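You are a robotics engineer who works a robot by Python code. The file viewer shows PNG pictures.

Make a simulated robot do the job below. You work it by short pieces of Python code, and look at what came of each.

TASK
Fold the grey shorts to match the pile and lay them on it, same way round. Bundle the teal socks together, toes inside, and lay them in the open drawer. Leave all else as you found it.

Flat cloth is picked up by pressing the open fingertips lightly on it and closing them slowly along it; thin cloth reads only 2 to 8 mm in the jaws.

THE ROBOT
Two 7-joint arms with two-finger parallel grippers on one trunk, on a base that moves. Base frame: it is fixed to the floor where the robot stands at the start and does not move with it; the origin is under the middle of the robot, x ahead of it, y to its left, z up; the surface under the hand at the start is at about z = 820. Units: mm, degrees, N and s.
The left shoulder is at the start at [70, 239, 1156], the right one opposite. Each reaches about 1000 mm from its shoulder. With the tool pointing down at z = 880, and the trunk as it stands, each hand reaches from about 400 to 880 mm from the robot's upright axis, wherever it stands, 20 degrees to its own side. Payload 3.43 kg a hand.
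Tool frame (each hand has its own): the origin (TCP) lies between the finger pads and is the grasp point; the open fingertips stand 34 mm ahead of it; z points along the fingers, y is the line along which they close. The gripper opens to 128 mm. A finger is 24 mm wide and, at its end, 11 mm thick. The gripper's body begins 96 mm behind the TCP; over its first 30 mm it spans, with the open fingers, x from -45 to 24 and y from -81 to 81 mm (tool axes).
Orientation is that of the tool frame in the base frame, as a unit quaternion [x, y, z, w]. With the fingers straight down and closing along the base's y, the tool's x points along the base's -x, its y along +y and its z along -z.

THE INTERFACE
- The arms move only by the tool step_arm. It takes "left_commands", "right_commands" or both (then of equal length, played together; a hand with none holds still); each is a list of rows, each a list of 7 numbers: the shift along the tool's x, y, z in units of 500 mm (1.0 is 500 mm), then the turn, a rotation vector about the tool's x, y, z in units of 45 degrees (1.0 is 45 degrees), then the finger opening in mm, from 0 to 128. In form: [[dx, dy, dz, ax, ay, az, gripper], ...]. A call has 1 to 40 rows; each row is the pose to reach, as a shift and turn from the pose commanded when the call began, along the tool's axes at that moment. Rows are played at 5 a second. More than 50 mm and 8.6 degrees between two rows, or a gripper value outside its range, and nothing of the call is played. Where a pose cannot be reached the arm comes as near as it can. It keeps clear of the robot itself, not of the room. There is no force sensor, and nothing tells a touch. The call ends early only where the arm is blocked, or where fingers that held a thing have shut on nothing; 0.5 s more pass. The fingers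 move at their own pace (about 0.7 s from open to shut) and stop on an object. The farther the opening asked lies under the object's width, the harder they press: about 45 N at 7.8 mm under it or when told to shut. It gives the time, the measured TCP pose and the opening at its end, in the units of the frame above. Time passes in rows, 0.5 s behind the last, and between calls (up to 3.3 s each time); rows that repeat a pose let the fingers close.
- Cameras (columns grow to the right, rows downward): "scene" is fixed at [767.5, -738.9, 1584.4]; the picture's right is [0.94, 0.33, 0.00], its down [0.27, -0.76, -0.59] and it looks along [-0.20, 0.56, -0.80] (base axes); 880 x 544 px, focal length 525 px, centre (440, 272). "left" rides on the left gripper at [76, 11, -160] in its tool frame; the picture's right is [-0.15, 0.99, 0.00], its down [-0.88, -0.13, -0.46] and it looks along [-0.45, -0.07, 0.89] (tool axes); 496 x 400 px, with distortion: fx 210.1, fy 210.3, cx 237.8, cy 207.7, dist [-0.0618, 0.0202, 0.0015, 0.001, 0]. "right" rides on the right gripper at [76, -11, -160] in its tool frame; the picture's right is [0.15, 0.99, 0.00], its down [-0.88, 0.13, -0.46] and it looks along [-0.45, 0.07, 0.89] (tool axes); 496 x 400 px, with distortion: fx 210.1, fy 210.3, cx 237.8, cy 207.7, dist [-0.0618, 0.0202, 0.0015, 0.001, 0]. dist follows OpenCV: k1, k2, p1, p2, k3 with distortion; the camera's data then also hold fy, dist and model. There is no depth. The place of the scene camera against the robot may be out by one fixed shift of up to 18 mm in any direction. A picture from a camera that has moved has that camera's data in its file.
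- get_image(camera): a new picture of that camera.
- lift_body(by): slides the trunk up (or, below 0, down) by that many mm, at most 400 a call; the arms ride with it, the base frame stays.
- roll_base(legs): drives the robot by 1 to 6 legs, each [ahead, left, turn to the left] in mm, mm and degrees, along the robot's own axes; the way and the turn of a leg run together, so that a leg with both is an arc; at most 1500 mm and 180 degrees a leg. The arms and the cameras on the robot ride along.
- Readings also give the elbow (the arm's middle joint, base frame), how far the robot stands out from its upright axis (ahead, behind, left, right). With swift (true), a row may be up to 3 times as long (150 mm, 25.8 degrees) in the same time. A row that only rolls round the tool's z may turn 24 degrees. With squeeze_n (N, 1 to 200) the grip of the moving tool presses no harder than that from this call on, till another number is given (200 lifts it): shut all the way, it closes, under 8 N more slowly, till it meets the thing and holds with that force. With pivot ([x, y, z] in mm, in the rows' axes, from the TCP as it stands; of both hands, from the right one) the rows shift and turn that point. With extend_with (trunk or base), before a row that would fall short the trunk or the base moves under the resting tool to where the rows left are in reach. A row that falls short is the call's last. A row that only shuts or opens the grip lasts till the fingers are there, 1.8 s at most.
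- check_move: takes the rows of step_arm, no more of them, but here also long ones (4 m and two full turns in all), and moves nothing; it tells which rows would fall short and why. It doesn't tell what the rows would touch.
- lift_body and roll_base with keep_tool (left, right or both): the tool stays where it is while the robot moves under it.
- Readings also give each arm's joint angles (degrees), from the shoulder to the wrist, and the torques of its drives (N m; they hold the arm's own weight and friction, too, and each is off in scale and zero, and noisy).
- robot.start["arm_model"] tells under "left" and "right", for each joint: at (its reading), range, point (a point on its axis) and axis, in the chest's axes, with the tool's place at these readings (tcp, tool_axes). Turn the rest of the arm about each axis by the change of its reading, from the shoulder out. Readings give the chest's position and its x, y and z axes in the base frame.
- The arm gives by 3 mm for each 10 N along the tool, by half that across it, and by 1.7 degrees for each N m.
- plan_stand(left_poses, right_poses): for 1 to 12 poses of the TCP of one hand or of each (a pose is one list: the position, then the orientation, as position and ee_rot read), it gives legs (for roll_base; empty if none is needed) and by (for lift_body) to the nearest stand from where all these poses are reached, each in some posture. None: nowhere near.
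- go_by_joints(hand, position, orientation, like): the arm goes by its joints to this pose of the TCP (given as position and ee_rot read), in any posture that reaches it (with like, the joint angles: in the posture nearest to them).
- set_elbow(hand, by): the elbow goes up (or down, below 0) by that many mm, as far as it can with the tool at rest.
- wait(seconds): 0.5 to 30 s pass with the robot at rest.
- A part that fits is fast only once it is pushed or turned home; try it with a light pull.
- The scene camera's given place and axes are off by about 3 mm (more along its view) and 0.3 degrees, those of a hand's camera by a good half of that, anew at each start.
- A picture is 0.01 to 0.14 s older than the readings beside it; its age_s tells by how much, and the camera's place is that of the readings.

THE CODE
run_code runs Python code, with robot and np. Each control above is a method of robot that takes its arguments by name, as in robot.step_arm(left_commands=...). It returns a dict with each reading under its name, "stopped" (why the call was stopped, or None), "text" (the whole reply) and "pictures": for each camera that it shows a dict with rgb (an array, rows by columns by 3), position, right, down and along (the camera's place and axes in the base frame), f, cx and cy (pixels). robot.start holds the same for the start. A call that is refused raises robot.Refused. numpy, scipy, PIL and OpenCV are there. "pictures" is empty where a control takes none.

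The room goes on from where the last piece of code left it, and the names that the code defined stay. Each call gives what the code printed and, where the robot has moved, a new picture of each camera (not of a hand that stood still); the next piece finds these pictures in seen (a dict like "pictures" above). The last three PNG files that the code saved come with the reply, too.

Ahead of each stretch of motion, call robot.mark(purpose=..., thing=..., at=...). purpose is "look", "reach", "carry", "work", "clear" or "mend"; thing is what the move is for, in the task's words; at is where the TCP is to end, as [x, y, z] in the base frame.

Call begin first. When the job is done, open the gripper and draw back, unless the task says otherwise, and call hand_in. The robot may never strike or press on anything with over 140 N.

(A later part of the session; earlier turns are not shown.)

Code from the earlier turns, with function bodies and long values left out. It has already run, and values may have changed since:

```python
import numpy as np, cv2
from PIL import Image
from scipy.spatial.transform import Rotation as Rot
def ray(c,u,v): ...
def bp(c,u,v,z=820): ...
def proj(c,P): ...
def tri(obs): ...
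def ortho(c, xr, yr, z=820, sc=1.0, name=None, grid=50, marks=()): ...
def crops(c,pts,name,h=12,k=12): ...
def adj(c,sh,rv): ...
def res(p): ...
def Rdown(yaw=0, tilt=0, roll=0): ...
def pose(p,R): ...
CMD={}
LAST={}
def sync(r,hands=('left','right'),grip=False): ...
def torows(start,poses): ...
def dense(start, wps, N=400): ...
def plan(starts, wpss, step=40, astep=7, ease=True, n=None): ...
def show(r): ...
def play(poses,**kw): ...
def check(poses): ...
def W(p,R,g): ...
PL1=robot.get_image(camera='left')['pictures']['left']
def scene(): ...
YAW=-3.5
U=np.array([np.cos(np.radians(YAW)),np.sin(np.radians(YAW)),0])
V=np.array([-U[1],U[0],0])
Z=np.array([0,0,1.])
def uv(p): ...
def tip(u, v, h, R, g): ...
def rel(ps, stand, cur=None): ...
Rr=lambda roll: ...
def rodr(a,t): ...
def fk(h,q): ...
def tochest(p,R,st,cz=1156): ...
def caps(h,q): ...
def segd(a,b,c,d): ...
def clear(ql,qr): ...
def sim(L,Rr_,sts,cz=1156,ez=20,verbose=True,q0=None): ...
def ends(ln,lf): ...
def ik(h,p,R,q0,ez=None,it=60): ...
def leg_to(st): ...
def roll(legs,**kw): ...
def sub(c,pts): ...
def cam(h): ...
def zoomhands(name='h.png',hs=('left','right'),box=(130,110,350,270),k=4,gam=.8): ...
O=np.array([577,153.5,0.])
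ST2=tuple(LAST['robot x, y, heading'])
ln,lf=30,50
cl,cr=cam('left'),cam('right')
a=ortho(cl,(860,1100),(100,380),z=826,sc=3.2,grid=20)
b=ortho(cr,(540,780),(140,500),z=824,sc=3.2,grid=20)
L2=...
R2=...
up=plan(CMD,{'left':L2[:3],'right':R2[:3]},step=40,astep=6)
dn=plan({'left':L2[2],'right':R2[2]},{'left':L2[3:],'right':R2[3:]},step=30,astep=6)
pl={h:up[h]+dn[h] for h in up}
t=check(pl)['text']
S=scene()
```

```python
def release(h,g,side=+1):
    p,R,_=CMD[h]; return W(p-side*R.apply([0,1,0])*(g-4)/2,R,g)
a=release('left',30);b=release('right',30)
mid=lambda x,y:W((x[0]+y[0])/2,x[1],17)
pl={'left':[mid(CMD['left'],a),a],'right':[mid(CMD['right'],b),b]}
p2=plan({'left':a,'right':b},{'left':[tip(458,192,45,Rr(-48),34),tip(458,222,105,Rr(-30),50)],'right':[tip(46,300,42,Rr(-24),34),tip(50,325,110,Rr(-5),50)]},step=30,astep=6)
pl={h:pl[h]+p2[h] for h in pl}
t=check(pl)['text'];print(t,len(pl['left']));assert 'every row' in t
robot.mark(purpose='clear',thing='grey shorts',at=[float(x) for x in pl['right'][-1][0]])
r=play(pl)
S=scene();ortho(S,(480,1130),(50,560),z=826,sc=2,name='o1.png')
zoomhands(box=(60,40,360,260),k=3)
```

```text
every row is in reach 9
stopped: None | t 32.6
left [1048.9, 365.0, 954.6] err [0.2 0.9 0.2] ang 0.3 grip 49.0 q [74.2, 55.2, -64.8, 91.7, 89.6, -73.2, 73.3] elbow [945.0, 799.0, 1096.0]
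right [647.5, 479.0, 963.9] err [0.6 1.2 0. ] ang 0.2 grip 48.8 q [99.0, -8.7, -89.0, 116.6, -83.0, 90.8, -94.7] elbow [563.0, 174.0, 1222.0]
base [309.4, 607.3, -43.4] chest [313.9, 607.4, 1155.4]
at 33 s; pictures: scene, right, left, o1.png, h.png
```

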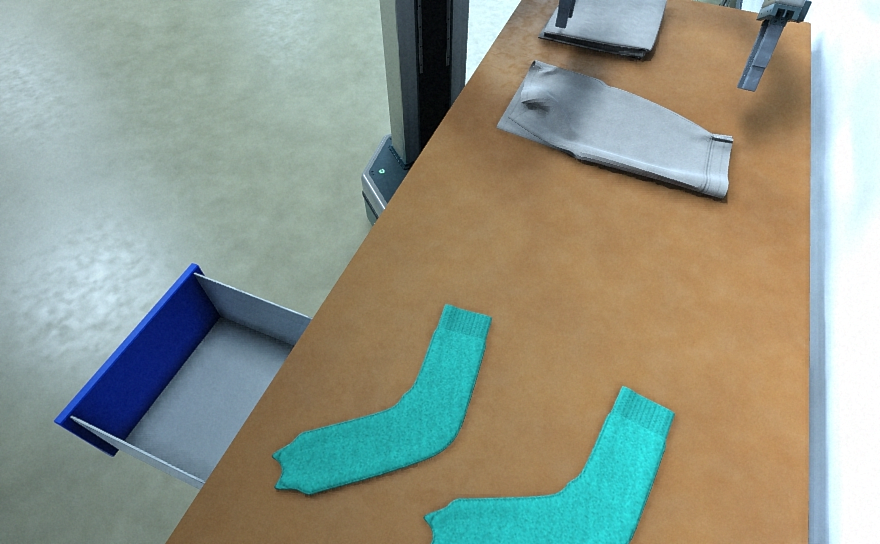

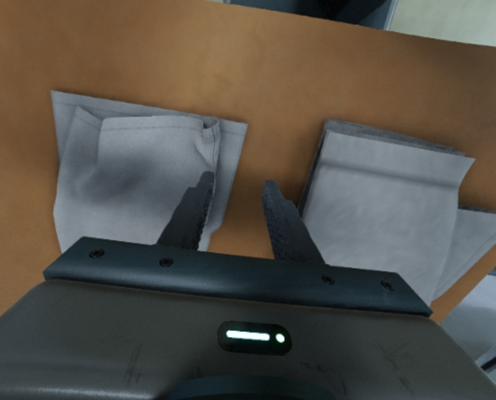

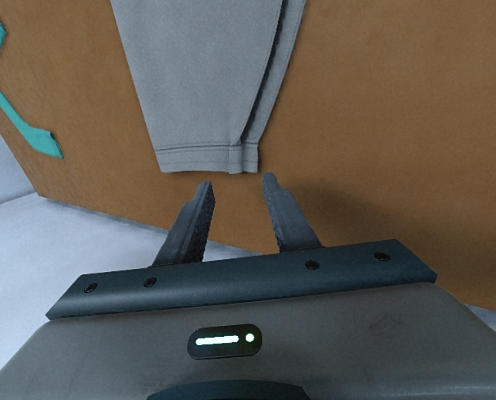

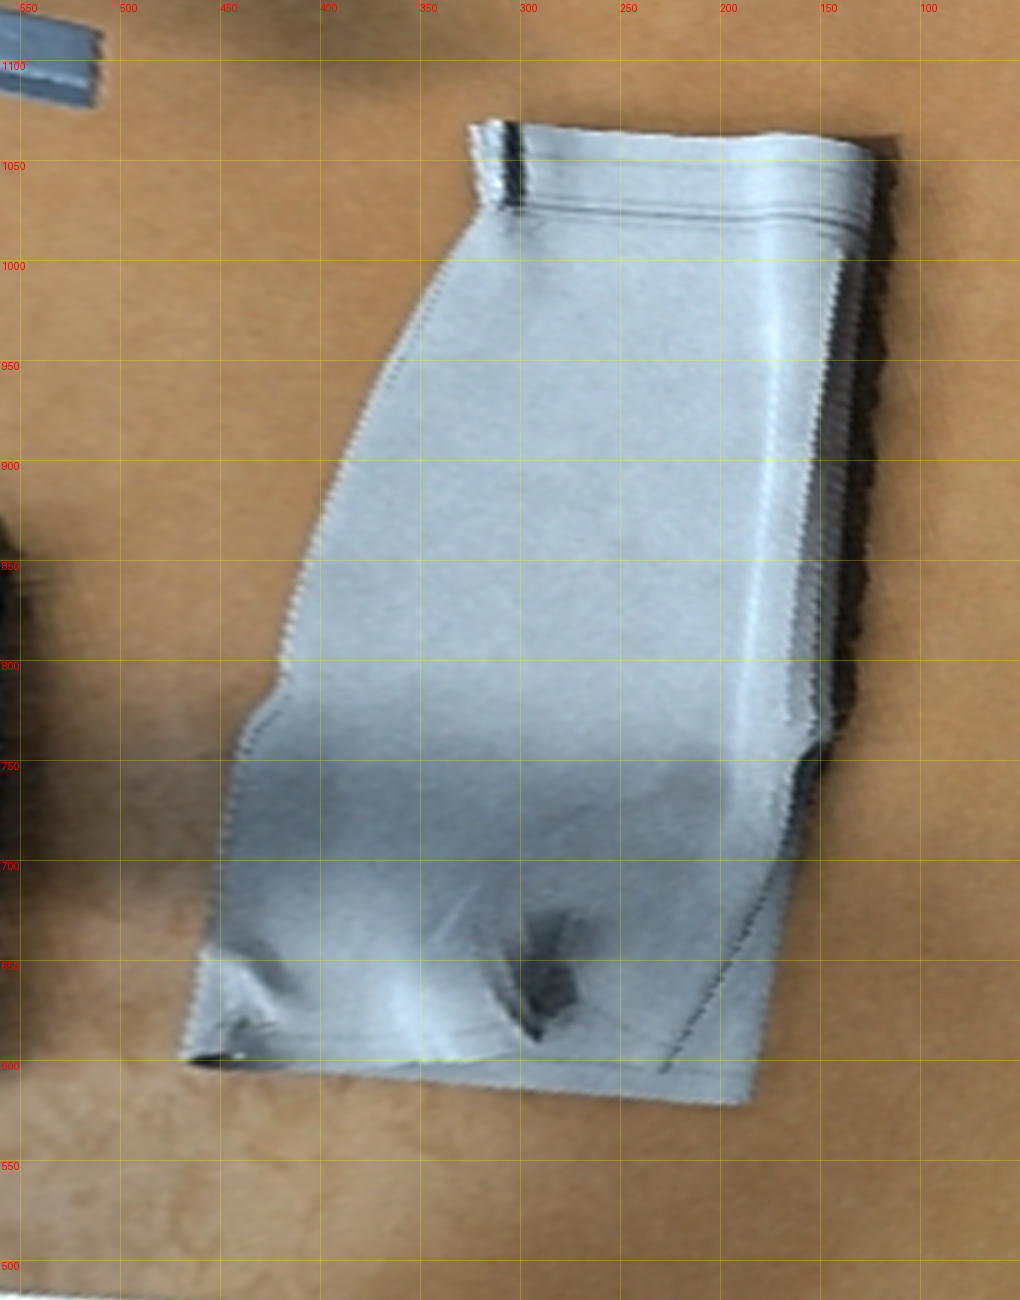

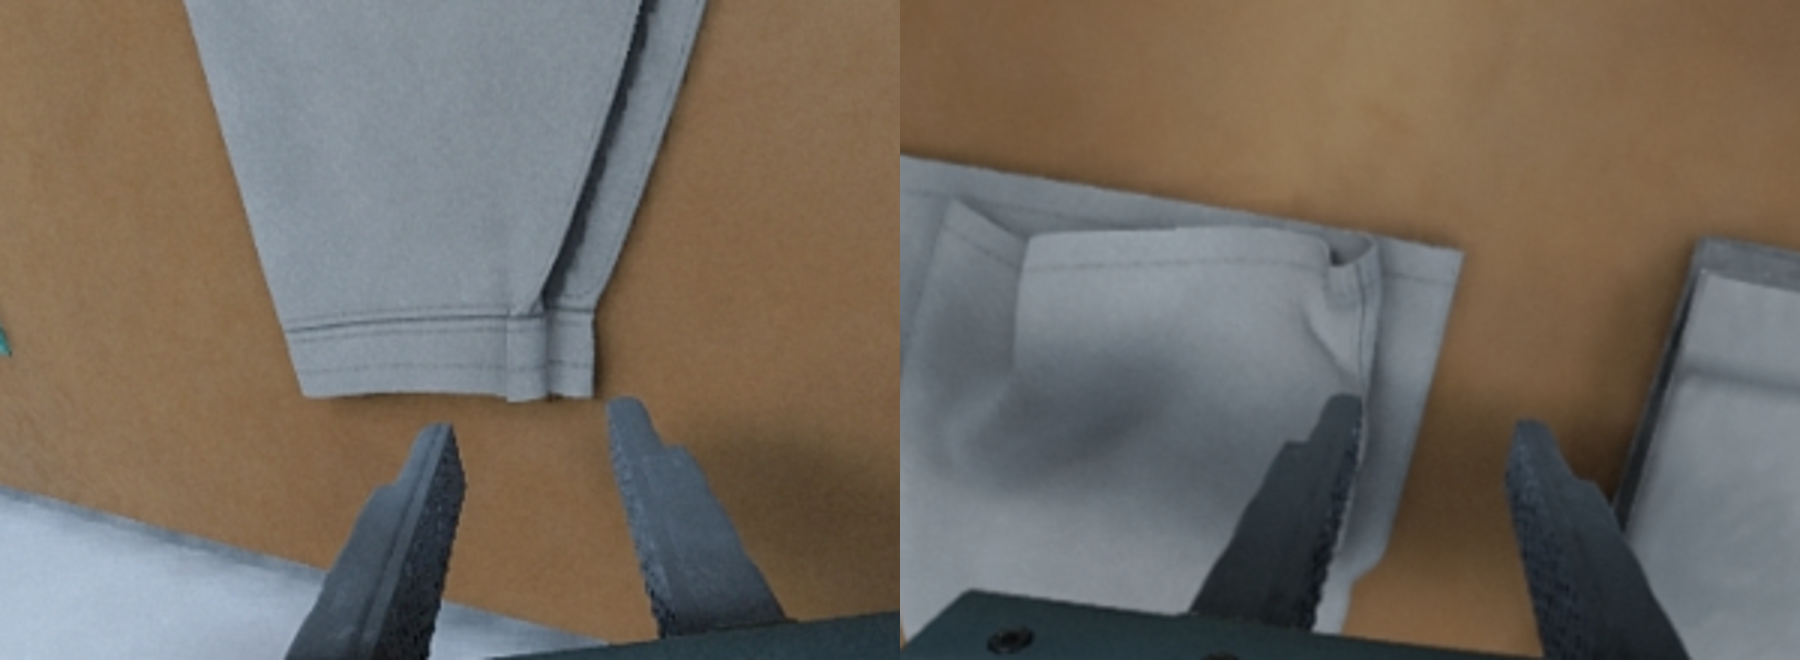

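```python
B1=dict(seen); cr=B1['right']
print('pile waist outer',tri([(PL1,273,53.5),(cr,474,157.5)]),'waist spine',tri([(PL1,140.5,59.5),(cr,326,132)]))
print('hem/waist step',tri([(PL1,281,100),(cr,457,209)]))
print('ruck',tri([(cr,104,118),(S,522,100)]))
print('waist corners',tri([(B1['left'],161,171.5),(S,727.5,195)]),bp(B1['left'],258,172,825))
def Rf(tilt=0,roll=0,yaw=-90,y0=None):
    return Rot.from_euler('z',YAW if y0 is None else y0,degrees=True)*Rot.from_euler('y',-tilt,degrees=True)*Rot.from_euler('x',roll,degrees=True)*Rot.from_euler('z',yaw,degrees=True)*Rot.from_quat([0,1,0,0])
ST3=(250,240,-3.5);ST4=(250-185*U[0],240-185*U[1],-3.5)
for vl,vr,ll,lr in [(150,40,8,10),(150,40,12,15),(150,40,15,20)]:
    L1=[tip(474,vl,90,Rf(0,-ll),50),tip(474,vl,2,Rf(0,-ll),50),tip(450,vl,2,Rf(0,-ll),0),tip(315,vl,190,Rf(10,-ll),0)]
    R1=[tip(474,vr,90,Rf(0,lr),50),tip(474,vr,2,Rf(0,lr),50),tip(450,vr,2,Rf(0,lr),0),tip(315,vr,190,Rf(10,lr),0)]
    L2=[tip(40,vl,105,Rf(35,-ll),0),tip(-38,vl,20,Rf(45,-ll),0),tip(-85,vl,70,Rf(35,-ll),40)]
    R2=[tip(40,vr,105,Rf(35,lr),0),tip(-38,vr,20,Rf(45,lr),0),tip(-85,vr,70,Rf(35,lr),40)]
    sim(L1+L2,R1+R2,[ST3]*4+[ST4]*3,q0=([90,20,-90,50,90,-90,-50],[90,20,-90,50,-90,90,-50]))
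    print(ll,lr,check({'left':rel(L1,ST3)+rel(L2,ST4),'right':rel(R1,ST3)+rel(R2,ST4)})['text'])
```

```text
pile waist outer (array([606.01, 771.21, 838.46]), [np.float64(2.2904516511563244), np.float64(2.290451651156315)]) waist spine (array([594.72, 576.16, 837.81]), [np.float64(0.38049160326463544), np.float64(0.3804916032643019)])
hem/waist step (array([675.67, 786.32, 841.2 ]), [np.float64(0.31957909811592095), np.float64(0.3195790981158216)])
ruck (array([607.45, 280.23, 838.89]), [np.float64(4.620094560527951), np.float64(4.620094560527926)])
waist corners (array([1056.74,  121.79,  836.48]), [np.float64(2.124809207987352), np.float64(2.1248092079874032)]) [1065.37  320.38  825.  ]
[ 91.   8. -89.  38.  96. -88. -59.] [ 91.   1. -90.  32. -80.  86. -60.] err 0 0 marg 27 24 clear 18
[ 85.   7. -90.  36.  95. -82. -61.] [ 85.   0. -93.  30. -81.  80. -62.] err 0 0 marg 30 23 clear 18
[ 85.  12. -92.  49.  95. -80. -54.] [ 86.   6. -95.  45. -80.  77. -53.] err 0 0 marg 35 29 clear 18
[101.  29. -88.  98.  94. -85. -21.] [101.  24. -89.  95. -85.  82. -19.] err 0 0 marg 30 33 clear 18
[ 95.  34. -99. 137.  53. -83.  14.] [  96.   27. -100.  133. -127.   82.   19.] err 0 0 marg 7 11 clear 18
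[  86.   25. -119.  144.   21. -100.   35.] [  93.   13. -124.  144. -154.   97.   47.] err 42 9 marg 0 0 clear 12
[  98.   25. -112.  144.   45.  -94.   42.] [  99.   15. -111.  144. -133.   92.   47.] err 92 54 marg 0 0 clear -12
8 10 left hand would fall short: row 6, 7 (row 6: joint 4 at its end (1 is at the shoulder); short by 65.0 mm and 6.0 degrees; the last pose is in reach with the trunk moved by 200.0 mm; with extend_with the robot looks for a place from which the rows are in reach)
right hand would fall short: row 6, 7 (row 6: joint 4 at its end (1 is at the shoulder); short by 21.0 mm and 2.0 degrees; the last pose is in reach with the trunk moved by 150.0 mm; with extend_with the robot looks for a place from which the rows are in reach)
[ 90.  10. -87.  40.  98. -86. -60.] [ 90.   5. -89.  35. -78.  84. -60.] err 0 0 marg 29 28 clear 50
[ 84.   9. -88.  38.  97. -80. -62.] [ 84.   4. -92.  33. -78.  77. -63.] err 0 0 marg 32 27 clear 50
[ 84.  14. -91.  50.  97. -78. -55.] [ 85.   9. -95.  47. -77.  74. -55.] err 0 0 marg 37 32 clear 50
[ 99.  32. -86.  99.  95. -83. -23.] [ 99.  27. -87.  97. -85.  79. -20.] err 0 0 marg 32 36 clear 50
[ 93.  38. -97. 137.  51. -80.  11.] [  93.   31.  -97.  135. -130.   78.   15.] err 0 0 marg 7 9 clear 50
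[  81.   31. -115.  144.   17.  -96.   28.] [  88.   20. -120.  144. -161.   94.   39.] err 51 20 marg 0 0 clear 46
[  94.   31. -109.  144.   41.  -92.   36.] [  96.   21. -110.  144. -139.   90.   42.] err 104 71 marg 0 0 clear 27
12 15 left hand would fall short: row 6, 7 (row 6: joint 4 at its end (1 is at the shoulder); short by 71.0 mm and 7.0 degrees; the last pose is in reach with the trunk moved by 250.0 mm; with extend_with the robot looks for a place from which the rows are in reach)
right hand would fall short: row 6, 7 (row 6: joint 4 at its end (1 is at the shoulder); short by 39.0 mm and 3.0 degrees; the last pose is in reach with the trunk moved by 150.0 mm; with extend_with the robot looks for a place from which the rows are in reach)
[ 89.  11. -85.  41.  99. -85. -61.] [ 89.   7. -87.  38. -76.  82. -60.] err 0 0 marg 30 30 clear 71
[ 83.  10. -87.  39.  98. -79. -63.] [ 84.   6. -90.  35. -75.  75. -64.] err 0 0 marg 33 29 clear 71
[ 84.  15. -90.  51.  99. -77. -56.] [ 85.  12. -94.  48. -74.  72. -57.] err 0 0 marg 38 35 clear 71
[ 98.  33. -85.  99.  95. -81. -24.] [ 98.  29. -86.  98. -84.  75. -22.] err 0 0 marg 34 40 clear 71
[ 91.  40. -95. 138.  51. -77.   9.] [  90.   35.  -95.  135. -132.   74.   11.] err 0 0 marg 6 9 clear 71
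[  78.   35. -112.  144.   14.  -92.   23.] [  81.   28. -114.  144. -164.   89.   29.] err 55 28 marg 0 0 clear 80
[  91.   35. -107.  144.   38.  -90.   32.] [  91.   27. -107.  144. -144.   87.   36.] err 112 85 marg 0 0 clear 64
15 20 left hand would fall short: row 6, 7 (row 6: joint 4 at its end (1 is at the shoulder); short by 72.0 mm and 7.0 degrees; the last pose is in reach with the trunk moved by 250.0 mm; with extend_with the robot looks for a place from which the rows are in reach)
right hand would fall short: row 6, 7 (row 6: joint 4 at its end (1 is at the shoulder); short by 47.0 mm and 5.0 degrees; the last pose is in reach with the trunk moved by 150.0 mm; with extend_with the robot looks for a place from which the rows are in reach)
at 33 s; pictures: scene
```

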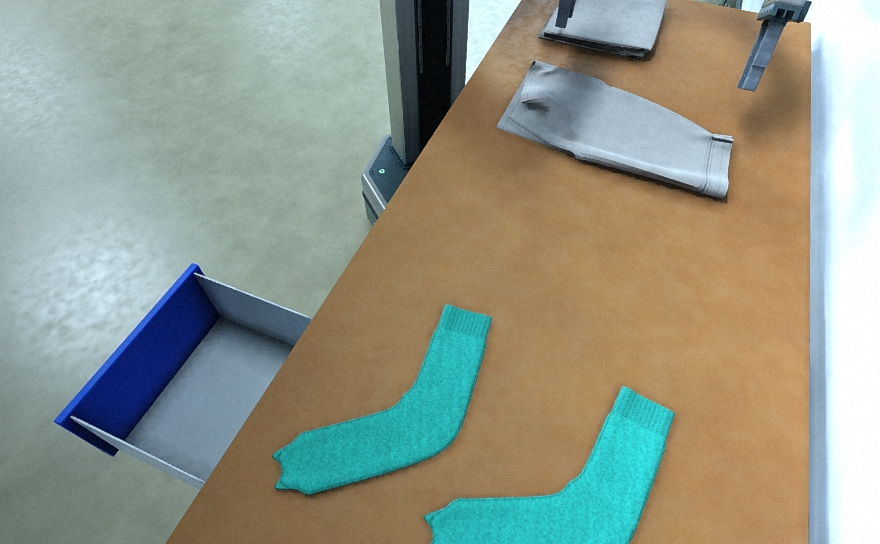

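```python
ST3=(318,236,-3.5);ST4=(318-300*U[0],236-300*U[1],-3.5)
vl,vr,ll,lr=150,42,9,11
L1=[tip(474,vl,90,Rf(-6,-ll),46),tip(474,vl,5,Rf(-8,-ll),46),tip(462,vl,5,Rf(-13,-ll),20),tip(365,vl,140,Rf(10,-ll),0)]
R1=[tip(474,vr,90,Rf(-6,lr),46),tip(474,vr,5,Rf(-8,lr),46),tip(462,vr,5,Rf(-13,lr),20),tip(365,vr,140,Rf(10,lr),0)]
L2=[tip(20,vl,90,Rf(28,-ll),0),tip(-38,vl,20,Rf(35,-ll),0),tip(-75,vl,70,Rf(25,-ll),40)]
R2=[tip(20,vr,90,Rf(28,lr),0),tip(-38,vr,20,Rf(35,lr),0),tip(-75,vr,70,Rf(25,lr),40)]
sim(L1+L2,R1+R2,[ST3]*4+[ST4]*3,q0=([90,20,-90,50,90,-90,-50],[90,20,-90,50,-90,90,-50]))
pl=plan(CMD,{'left':rel(L1[:1],ST3),'right':rel(R1[:1],ST3)},step=46,astep=8.2)
print(len(pl['left']),check({'left':pl['left']+rel(L1[1:],ST3)+rel(L2,ST4),'right':pl['right']+rel(R1[1:],ST3)+rel(R2,ST4)})['text'])
o=sim(pl['left'],pl['right'],[LAST['robot x, y, heading']]*len(pl['left']),verbose=False);print(o[:,4],leg_to(ST3))
```

```text
[ 92.  16. -92.  57. 103. -89. -48.] [ 93.  10. -94.  53. -74.  86. -47.] err 0 0 marg 26 29 clear 23
[ 86.  14. -95.  52. 103. -84. -52.] [ 87.   8. -98.  48. -73.  81. -51.] err 0 0 marg 31 31 clear 23
[ 86.  12. -95.  47. 106. -88. -54.] [ 87.   6. -99.  43. -68.  85. -54.] err 0 0 marg 27 29 clear 23
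[ 97.  32. -90. 104.  90. -80. -18.] [ 98.  26. -92. 101. -89.  77. -15.] err 0 0 marg 35 38 clear 23
[ 93.  35. -96. 128.  61. -78.   4.] [  94.   28.  -97.  125. -119.   76.    9.] err 0 0 marg 16 19 clear 23
[  87.   33. -107.  139.   38.  -83.   21.] [  89.   25. -109.  136. -142.   82.   26.] err 0 0 marg 5 8 clear 23
[  94.   34. -100.  141.   59.  -82.   19.] [  94.   26. -100.  138. -121.   81.   24.] err 0 0 marg 3 6 clear 23
18 every row is in reach
[127.49 151.12 176.97 181.23 166.23 155.6  140.11 110.68  84.98  64.65  51.62  47.34  51.71  38.62  28.8   31.13  26.27  23.32] [158.83818340824112, -344.12257433053406, 39.9]
at 33 s; pictures: scene
```

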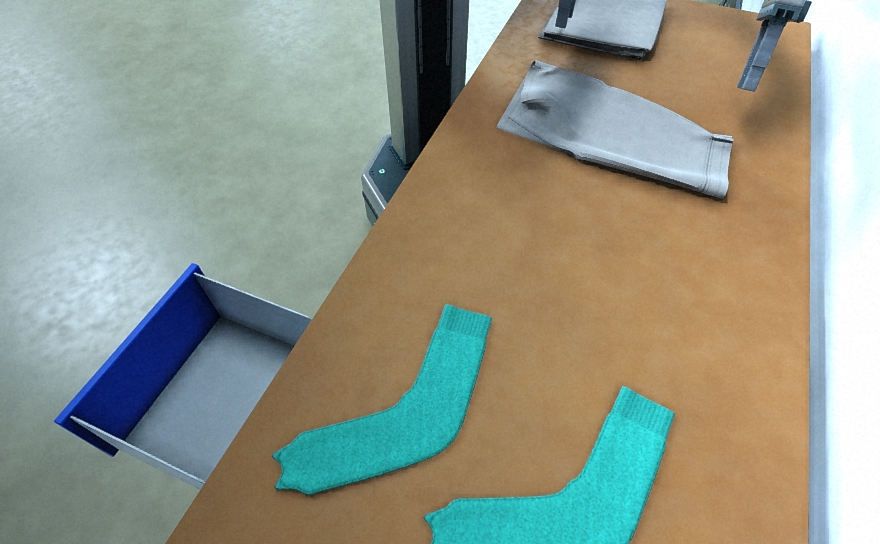

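```python
ll,lr=10,13
pl=plan(CMD,{'left':rel([tip(474,vl,88,Rf(-6,-ll),46)],ST3),'right':rel([tip(474,vr,88,Rf(-6,lr),46)],ST3)},step=46,astep=8.2)
t=check(pl)['text'];assert 'every row' in t,t
robot.mark(purpose='reach',thing='grey shorts',at=[float(x) for x in tip(474,vl,5,Rf(-8,-ll),46)[0]])
r=play(pl)
if not r['stopped']:
    r=roll([leg_to(ST3)])
    cl,cr=cam('left'),cam('right')
    mk=[O+u*U+v*V for u in(451,497) for v in(vl,vr)]
    a=ortho(cl,(940,1120),(80,360),z=827,sc=3.2,grid=20,marks=mk);b=ortho(cr,(940,1120),(80,360),z=827,sc=3.2,grid=20,marks=mk)
    Image.fromarray(np.hstack([a,b])).save('o2.png')
```

```text
stopped: None | t 37.1
left [908.5, 163.2, 941.7] err [-0.7  0.1  0.4] ang 0.3 grip 46.0 q [85.3, 16.0, -75.2, 59.3, 90.3, -96.4, -46.0] elbow [889.0, 511.0, 1130.0]
right [826.1, 75.1, 941.2] err [0.4 0.3 0.3] ang 0.3 grip 46.0 q [92.0, 12.2, -91.1, 56.4, -74.8, 85.3, -45.8] elbow [465.0, 52.0, 1170.0]
base [309.4, 607.3, -43.4] chest [313.5, 604.5, 1155.7]
stopped: None | t 39.6
left [1062.2, 278.2, 942.6] err [0. 0. 0.] ang 0.0 grip 46.0 q [85.3, 16.0, -75.1, 59.3, 90.3, -96.4, -46.1] elbow [825.0, 532.0, 1130.0]
right [1055.0, 157.6, 942.4] err [0. 0. 0.] ang 0.0 grip 46.0 q [92.0, 12.2, -91.1, 56.5, -74.8, 85.3, -45.7] elbow [793.0, -93.0, 1171.0]
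base [315.5, 236.2, -3.2] chest [322.2, 235.3, 1155.7]
at 40 s; pictures: scene, right, left, o2.png
```

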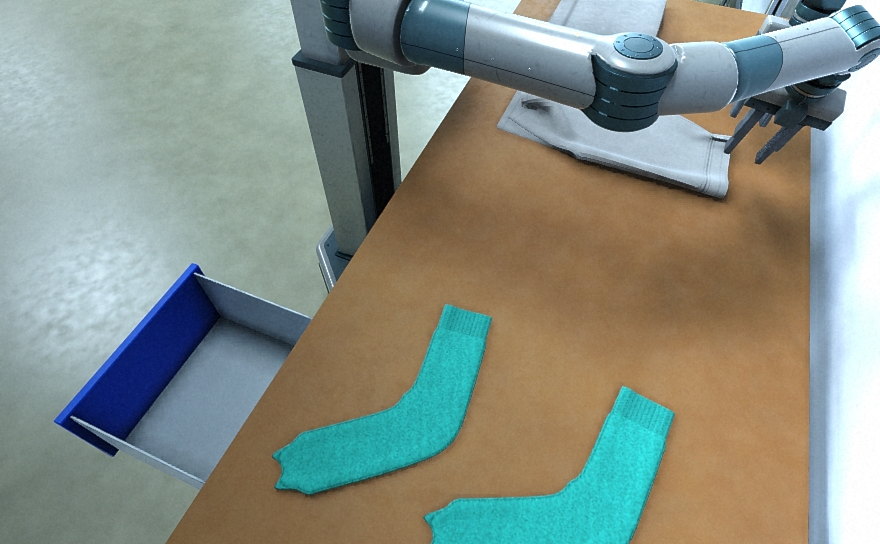

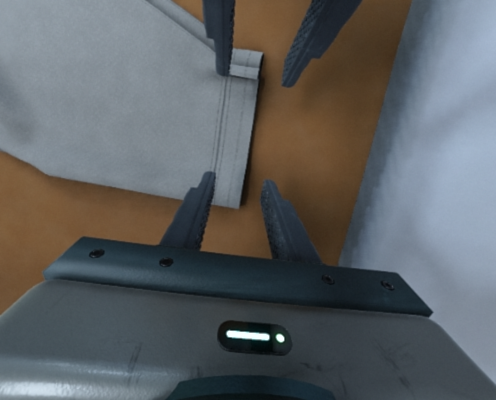

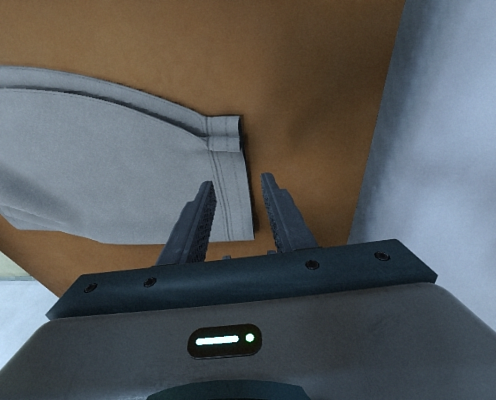

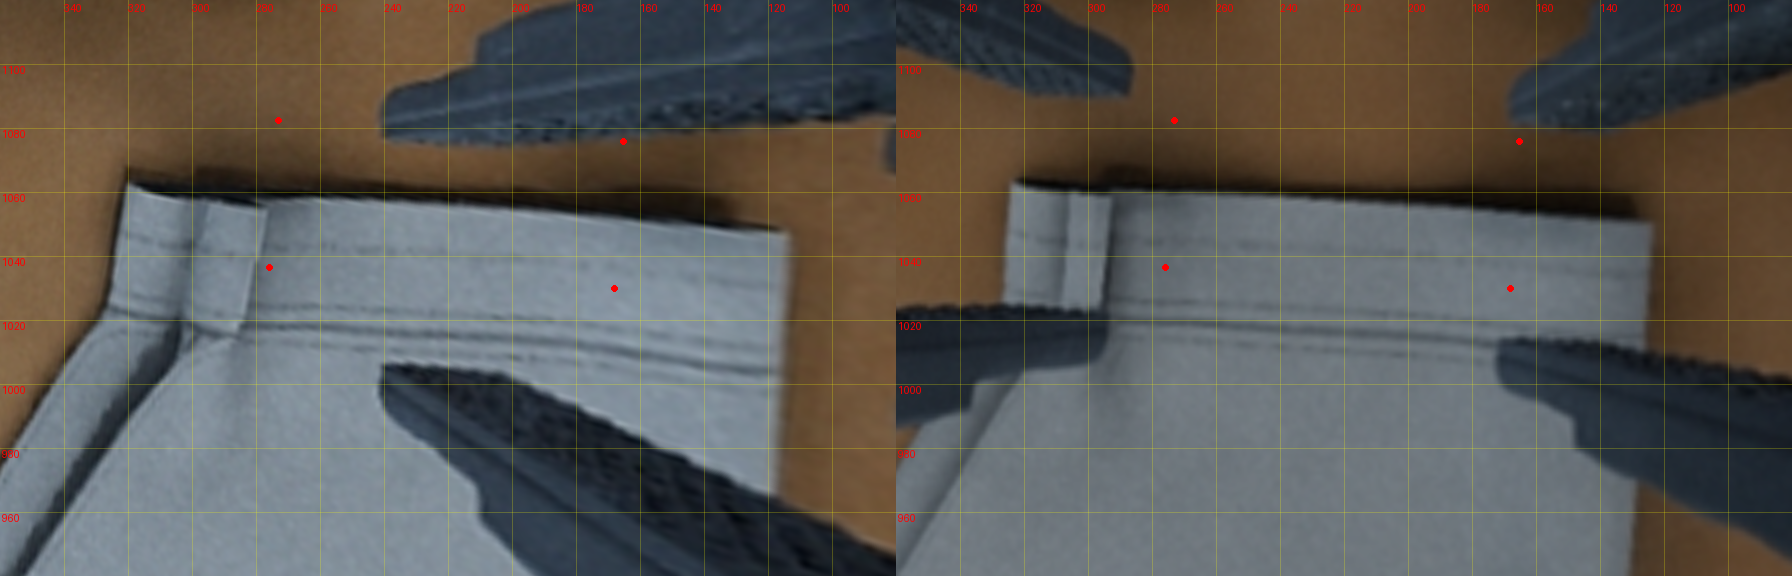

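```python
vl=146
def pinchpose(u_in,v,g,th,lean,thick,press=2.5,gcmd=None):
    h=thick-g/2*np.sin(np.radians(th))+12*np.sin(np.radians(abs(lean)))-press
    return tip(u_in+g/2,v,h,Rf(-th,lean),g if gcmd is None else gcmd)
a=pinchpose(442,vl,46,6,-ll,6);b=pinchpose(442,vr,46,6,lr,6)
up=lambda w,d:W(w[0]+d*Z,w[1],w[2])
pl=plan(CMD,{'left':[up(a,22),a],'right':[up(b,22),b]},step=25)
r=play(pl)
zoomhands(box=(130,60,350,260))
```

```text
stopped: None | t 41.2
left [1054.2, 275.7, 858.9] err [ 0.3 -0.8  2.4] ang 0.3 grip 46.0 q [78.4, 16.4, -75.9, 60.7, 86.2, -90.9, -46.6] elbow [819.0, 535.0, 1080.0]
right [1047.0, 158.3, 860.6] err [ 0.3 -0.9  3.9] ang 0.3 grip 45.8 q [85.9, 12.7, -92.8, 58.0, -78.1, 79.3, -45.9] elbow [791.0, -97.0, 1124.0]
base [315.6, 236.0, -3.3] chest [321.5, 234.6, 1156.1]
at 41 s; pictures: scene, right, left, h.png
```

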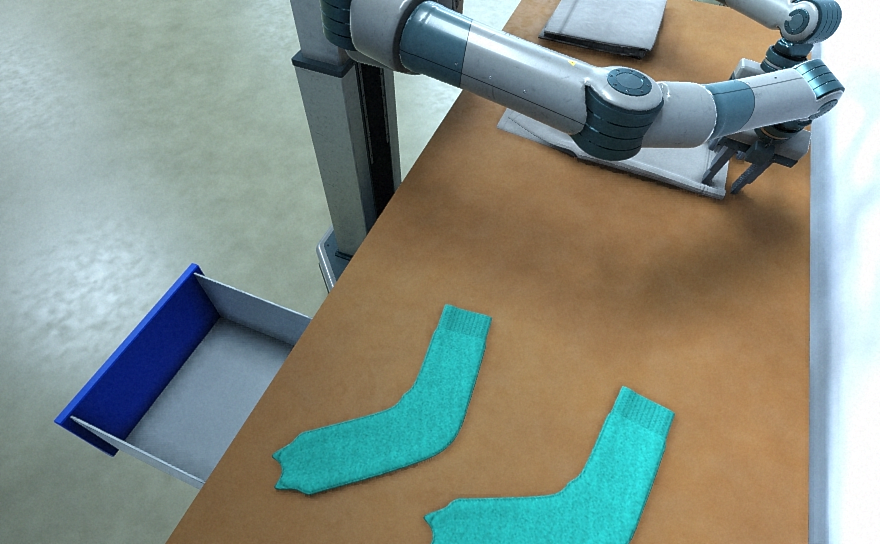

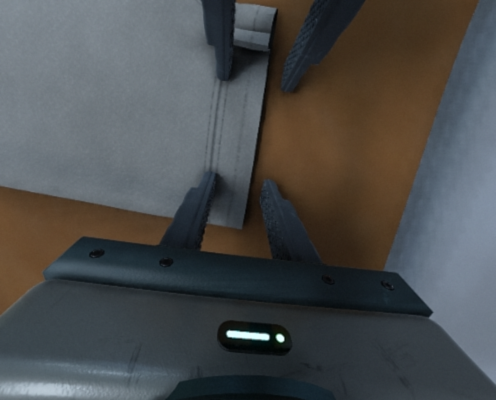

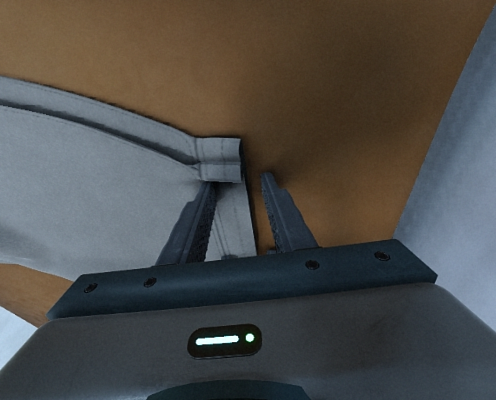

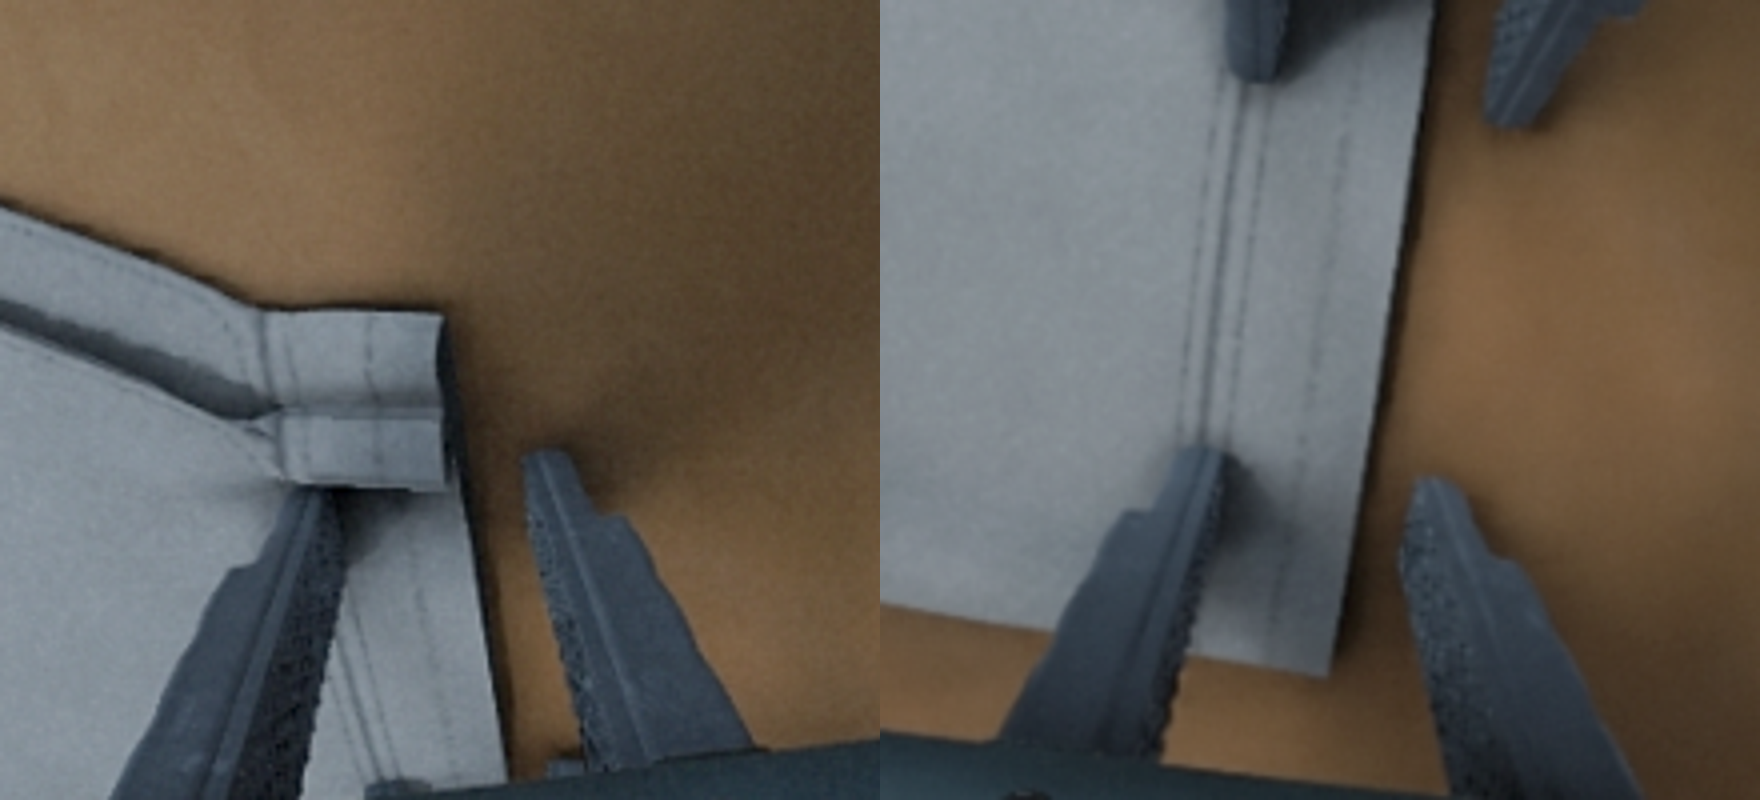

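```python
gs=[46,41,35,29,23,17,11,7,7,7]; th=[6,7,8,9.5,11,12,12,12,12,12]
gc=[46,46,41,35,29,23,17,9,0,0]
pl={'left':[pinchpose(442,vl,g,t,-ll,6,gcmd=c) for g,t,c in zip(gs[1:],th[1:],gc[1:])],'right':[pinchpose(442,vr,g,t+1,lr,6.5,gcmd=c) for g,t,c in zip(gs[1:],th[1:],gc[1:])]}
t=check(pl)['text'];assert 'every row' in t,t
r=play(pl)
zoomhands(box=(130,60,350,260))
```

```text
stopped: None | t 48.3
left [1038.9, 276.2, 859.8] err [ 1.  -1.3  2.2] ang 0.2 grip 9.5 q [78.3, 14.9, -75.2, 57.1, 89.6, -95.8, -47.7] elbow [820.0, 524.0, 1079.0]
right [1032.9, 159.3, 860.7] err [ 1.7 -0.8  2.5] ang 0.3 grip 7.8 q [85.2, 10.6, -91.8, 52.4, -73.7, 85.6, -47.8] elbow [794.0, -81.0, 1119.0]
base [315.6, 236.0, -3.3] chest [321.9, 234.6, 1155.7]
at 48 s; pictures: scene, right, left, h.png
```

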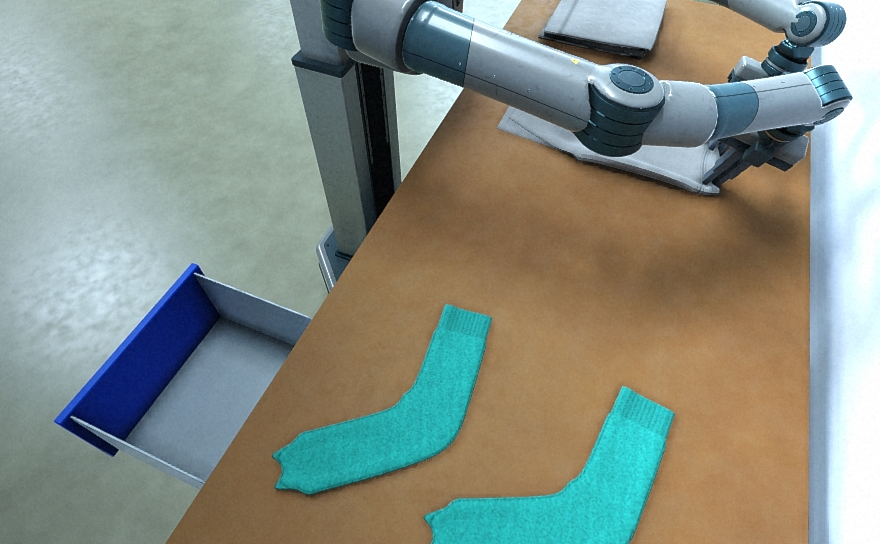

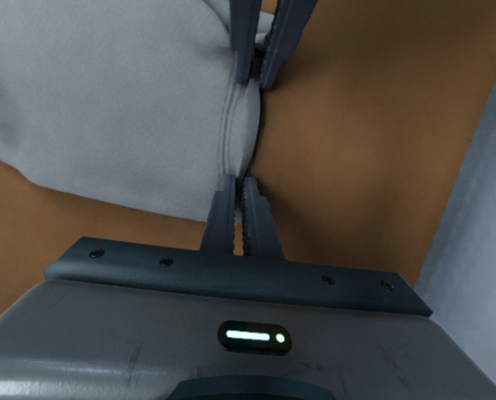

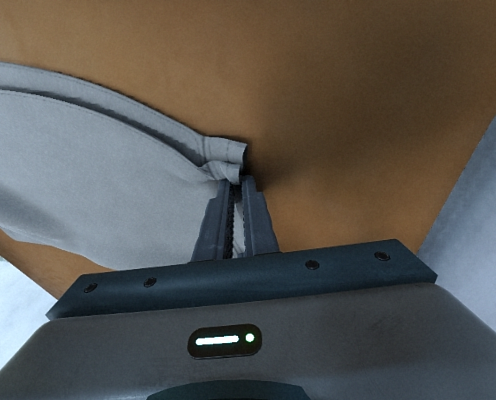

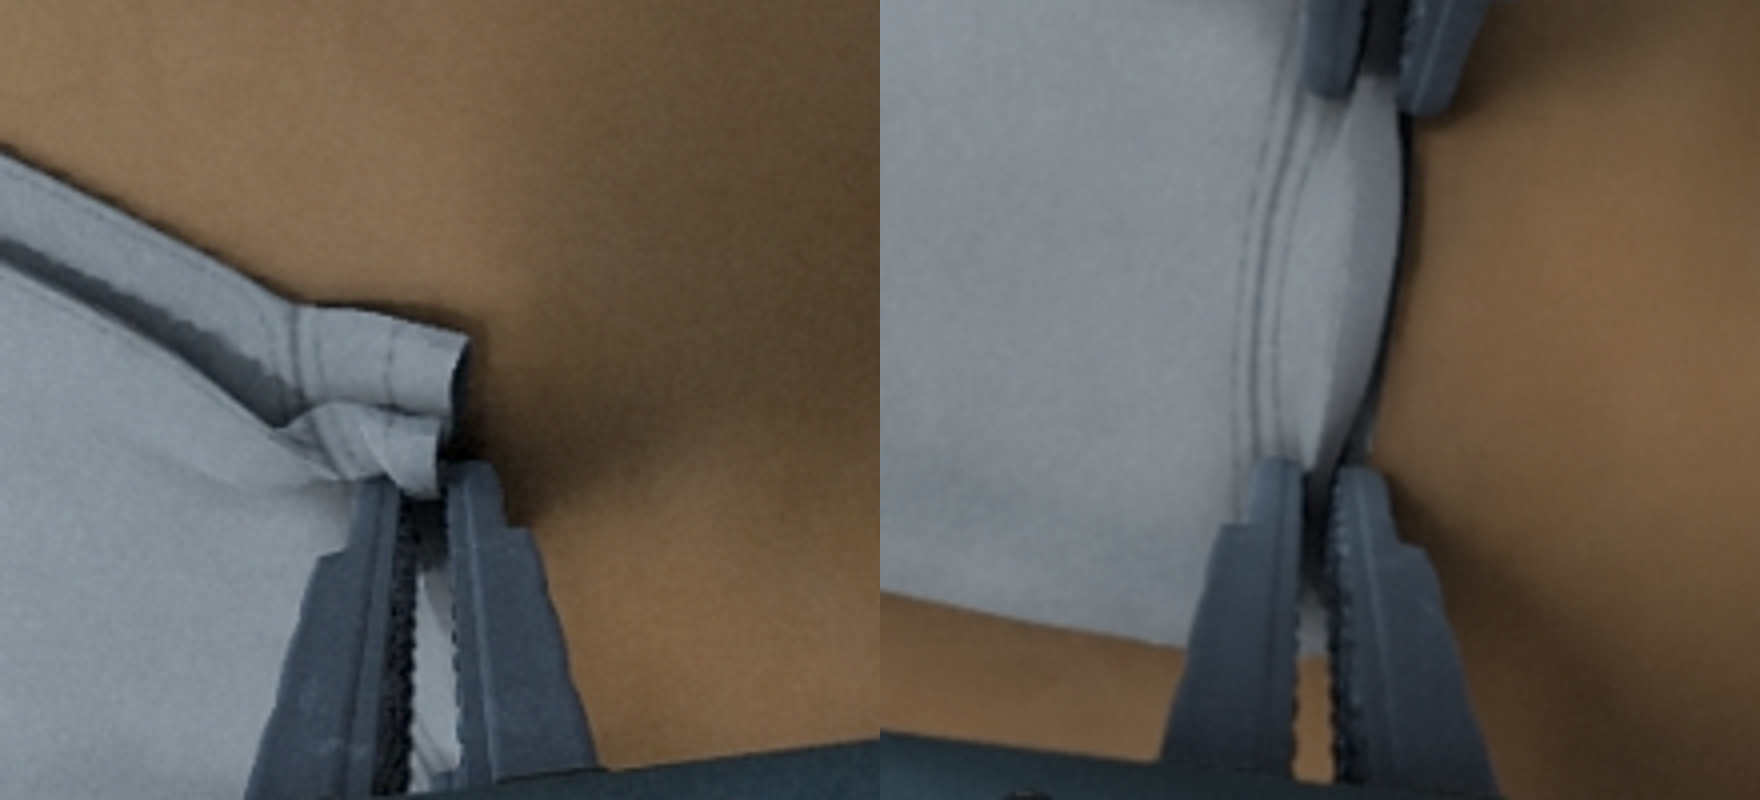

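```python
L=[tip(440,vl,32,Rf(-8,-ll),0),tip(408,vl,92,Rf(2,-ll),0),tip(360,vl,140,Rf(12,-ll),0)]
R_=[tip(440,vr,32,Rf(-8,lr),0),tip(408,vr,92,Rf(2,lr),0),tip(360,vr,140,Rf(12,lr),0)]
pl=plan(CMD,{'left':L,'right':R_},step=28,astep=6)
t=check(pl)['text'];assert 'every row' in t,t
robot.mark(purpose='work',thing='grey shorts',at=[float(x) for x in tip(-38,vl,20,Rf(35,-ll),0)[0]])
r=play(pl)
zoomhands(box=(0,20,350,280),k=3)
S=scene();Image.fromarray(S['rgb'][40:240,470:790]).resize((1600,1000),Image.BICUBIC).save('sc.png')
```

```text
stopped: None | t 50.5
left [939.2, 282.6, 991.9] err [ 0.5 -1.  -0.9] ang 0.2 grip 3.6 q [85.5, 31.0, -73.3, 107.1, 81.5, -92.1, -16.7] elbow [795.0, 640.0, 1136.0]
right [931.6, 165.2, 991.3] err [ 0.  -1.  -1.1] ang 0.3 grip 2.9 q [99.3, 27.4, -92.9, 105.2, -90.7, 73.6, -12.3] elbow [751.0, -200.0, 1219.0]
base [315.6, 236.0, -3.3] chest [322.2, 234.5, 1156.2]
at 51 s; pictures: scene, right, left, sc.png
```

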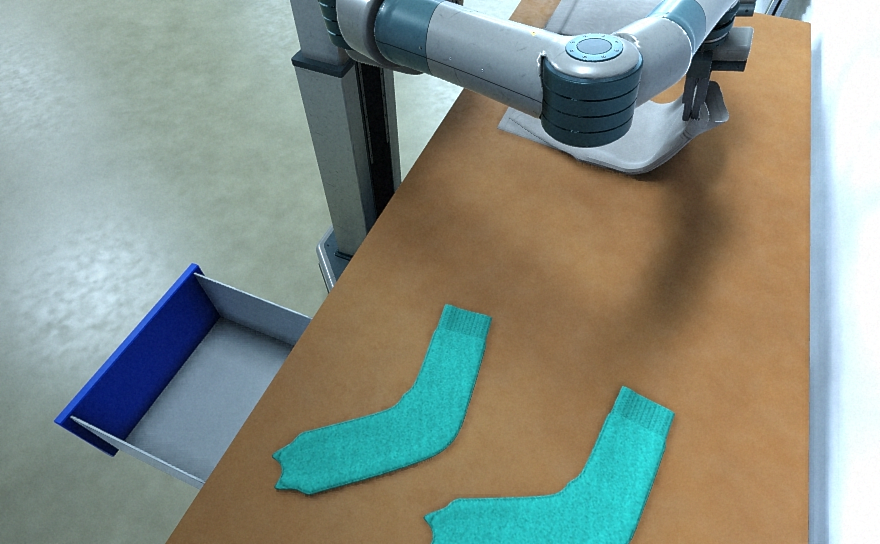

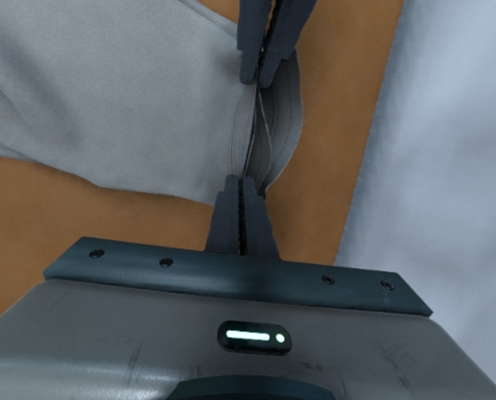

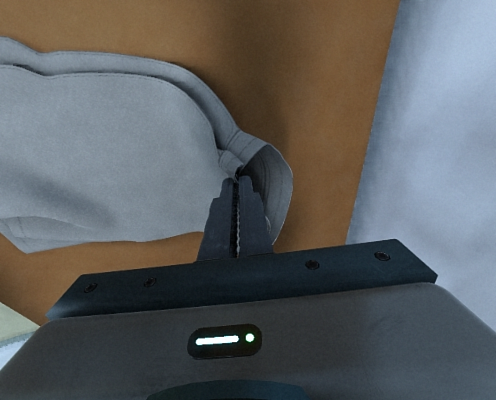

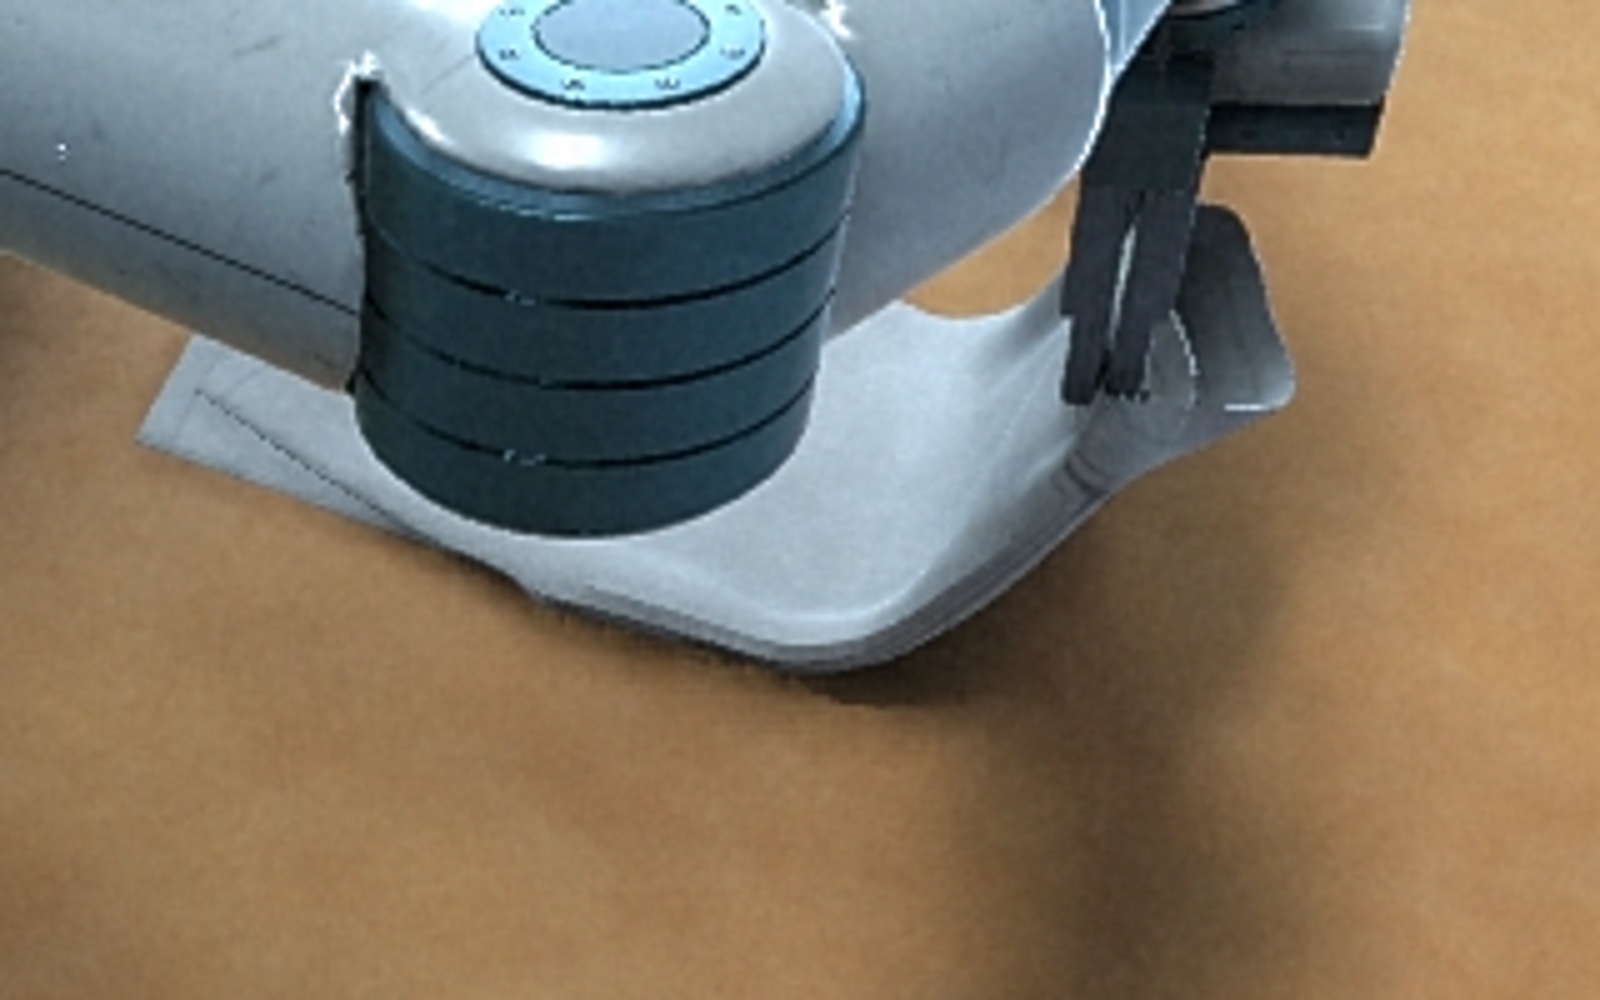

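```python
b=LAST['robot x, y, heading']
ST4=(b[0]-292*U[0],b[1]-292*U[1],b[2])
r=roll([leg_to(ST4)])
print(uv(LAST['left_position']),uv(LAST['right_position']))
zoomhands(box=(60,0,440,280),k=2)
S=scene();Image.fromarray(S['rgb'][20:220,430:750]).resize((1600,1000),Image.BICUBIC).save('sc.png')
```

```text
stopped: None | t 53.2
left [646.9, 301.3, 993.2] err [0. 0. 0.] ang 0.0 grip 3.6 q [85.6, 31.0, -73.3, 107.3, 81.5, -92.1, -16.6] elbow [504.0, 658.0, 1136.0]
right [639.5, 183.9, 992.3] err [0. 0. 0.] ang 0.0 grip 2.9 q [99.4, 27.4, -92.9, 105.3, -90.8, 73.7, -12.3] elbow [460.0, -182.0, 1220.0]
base [24.9, 250.6, -3.6] chest [30.2, 253.1, 1156.4]
(np.float64(60.74664826643664), np.float64(151.79161612023844)) (np.float64(60.52754929950703), np.float64(34.15883159295331))
at 53 s; pictures: scene, right, left, h.png, sc.png
```

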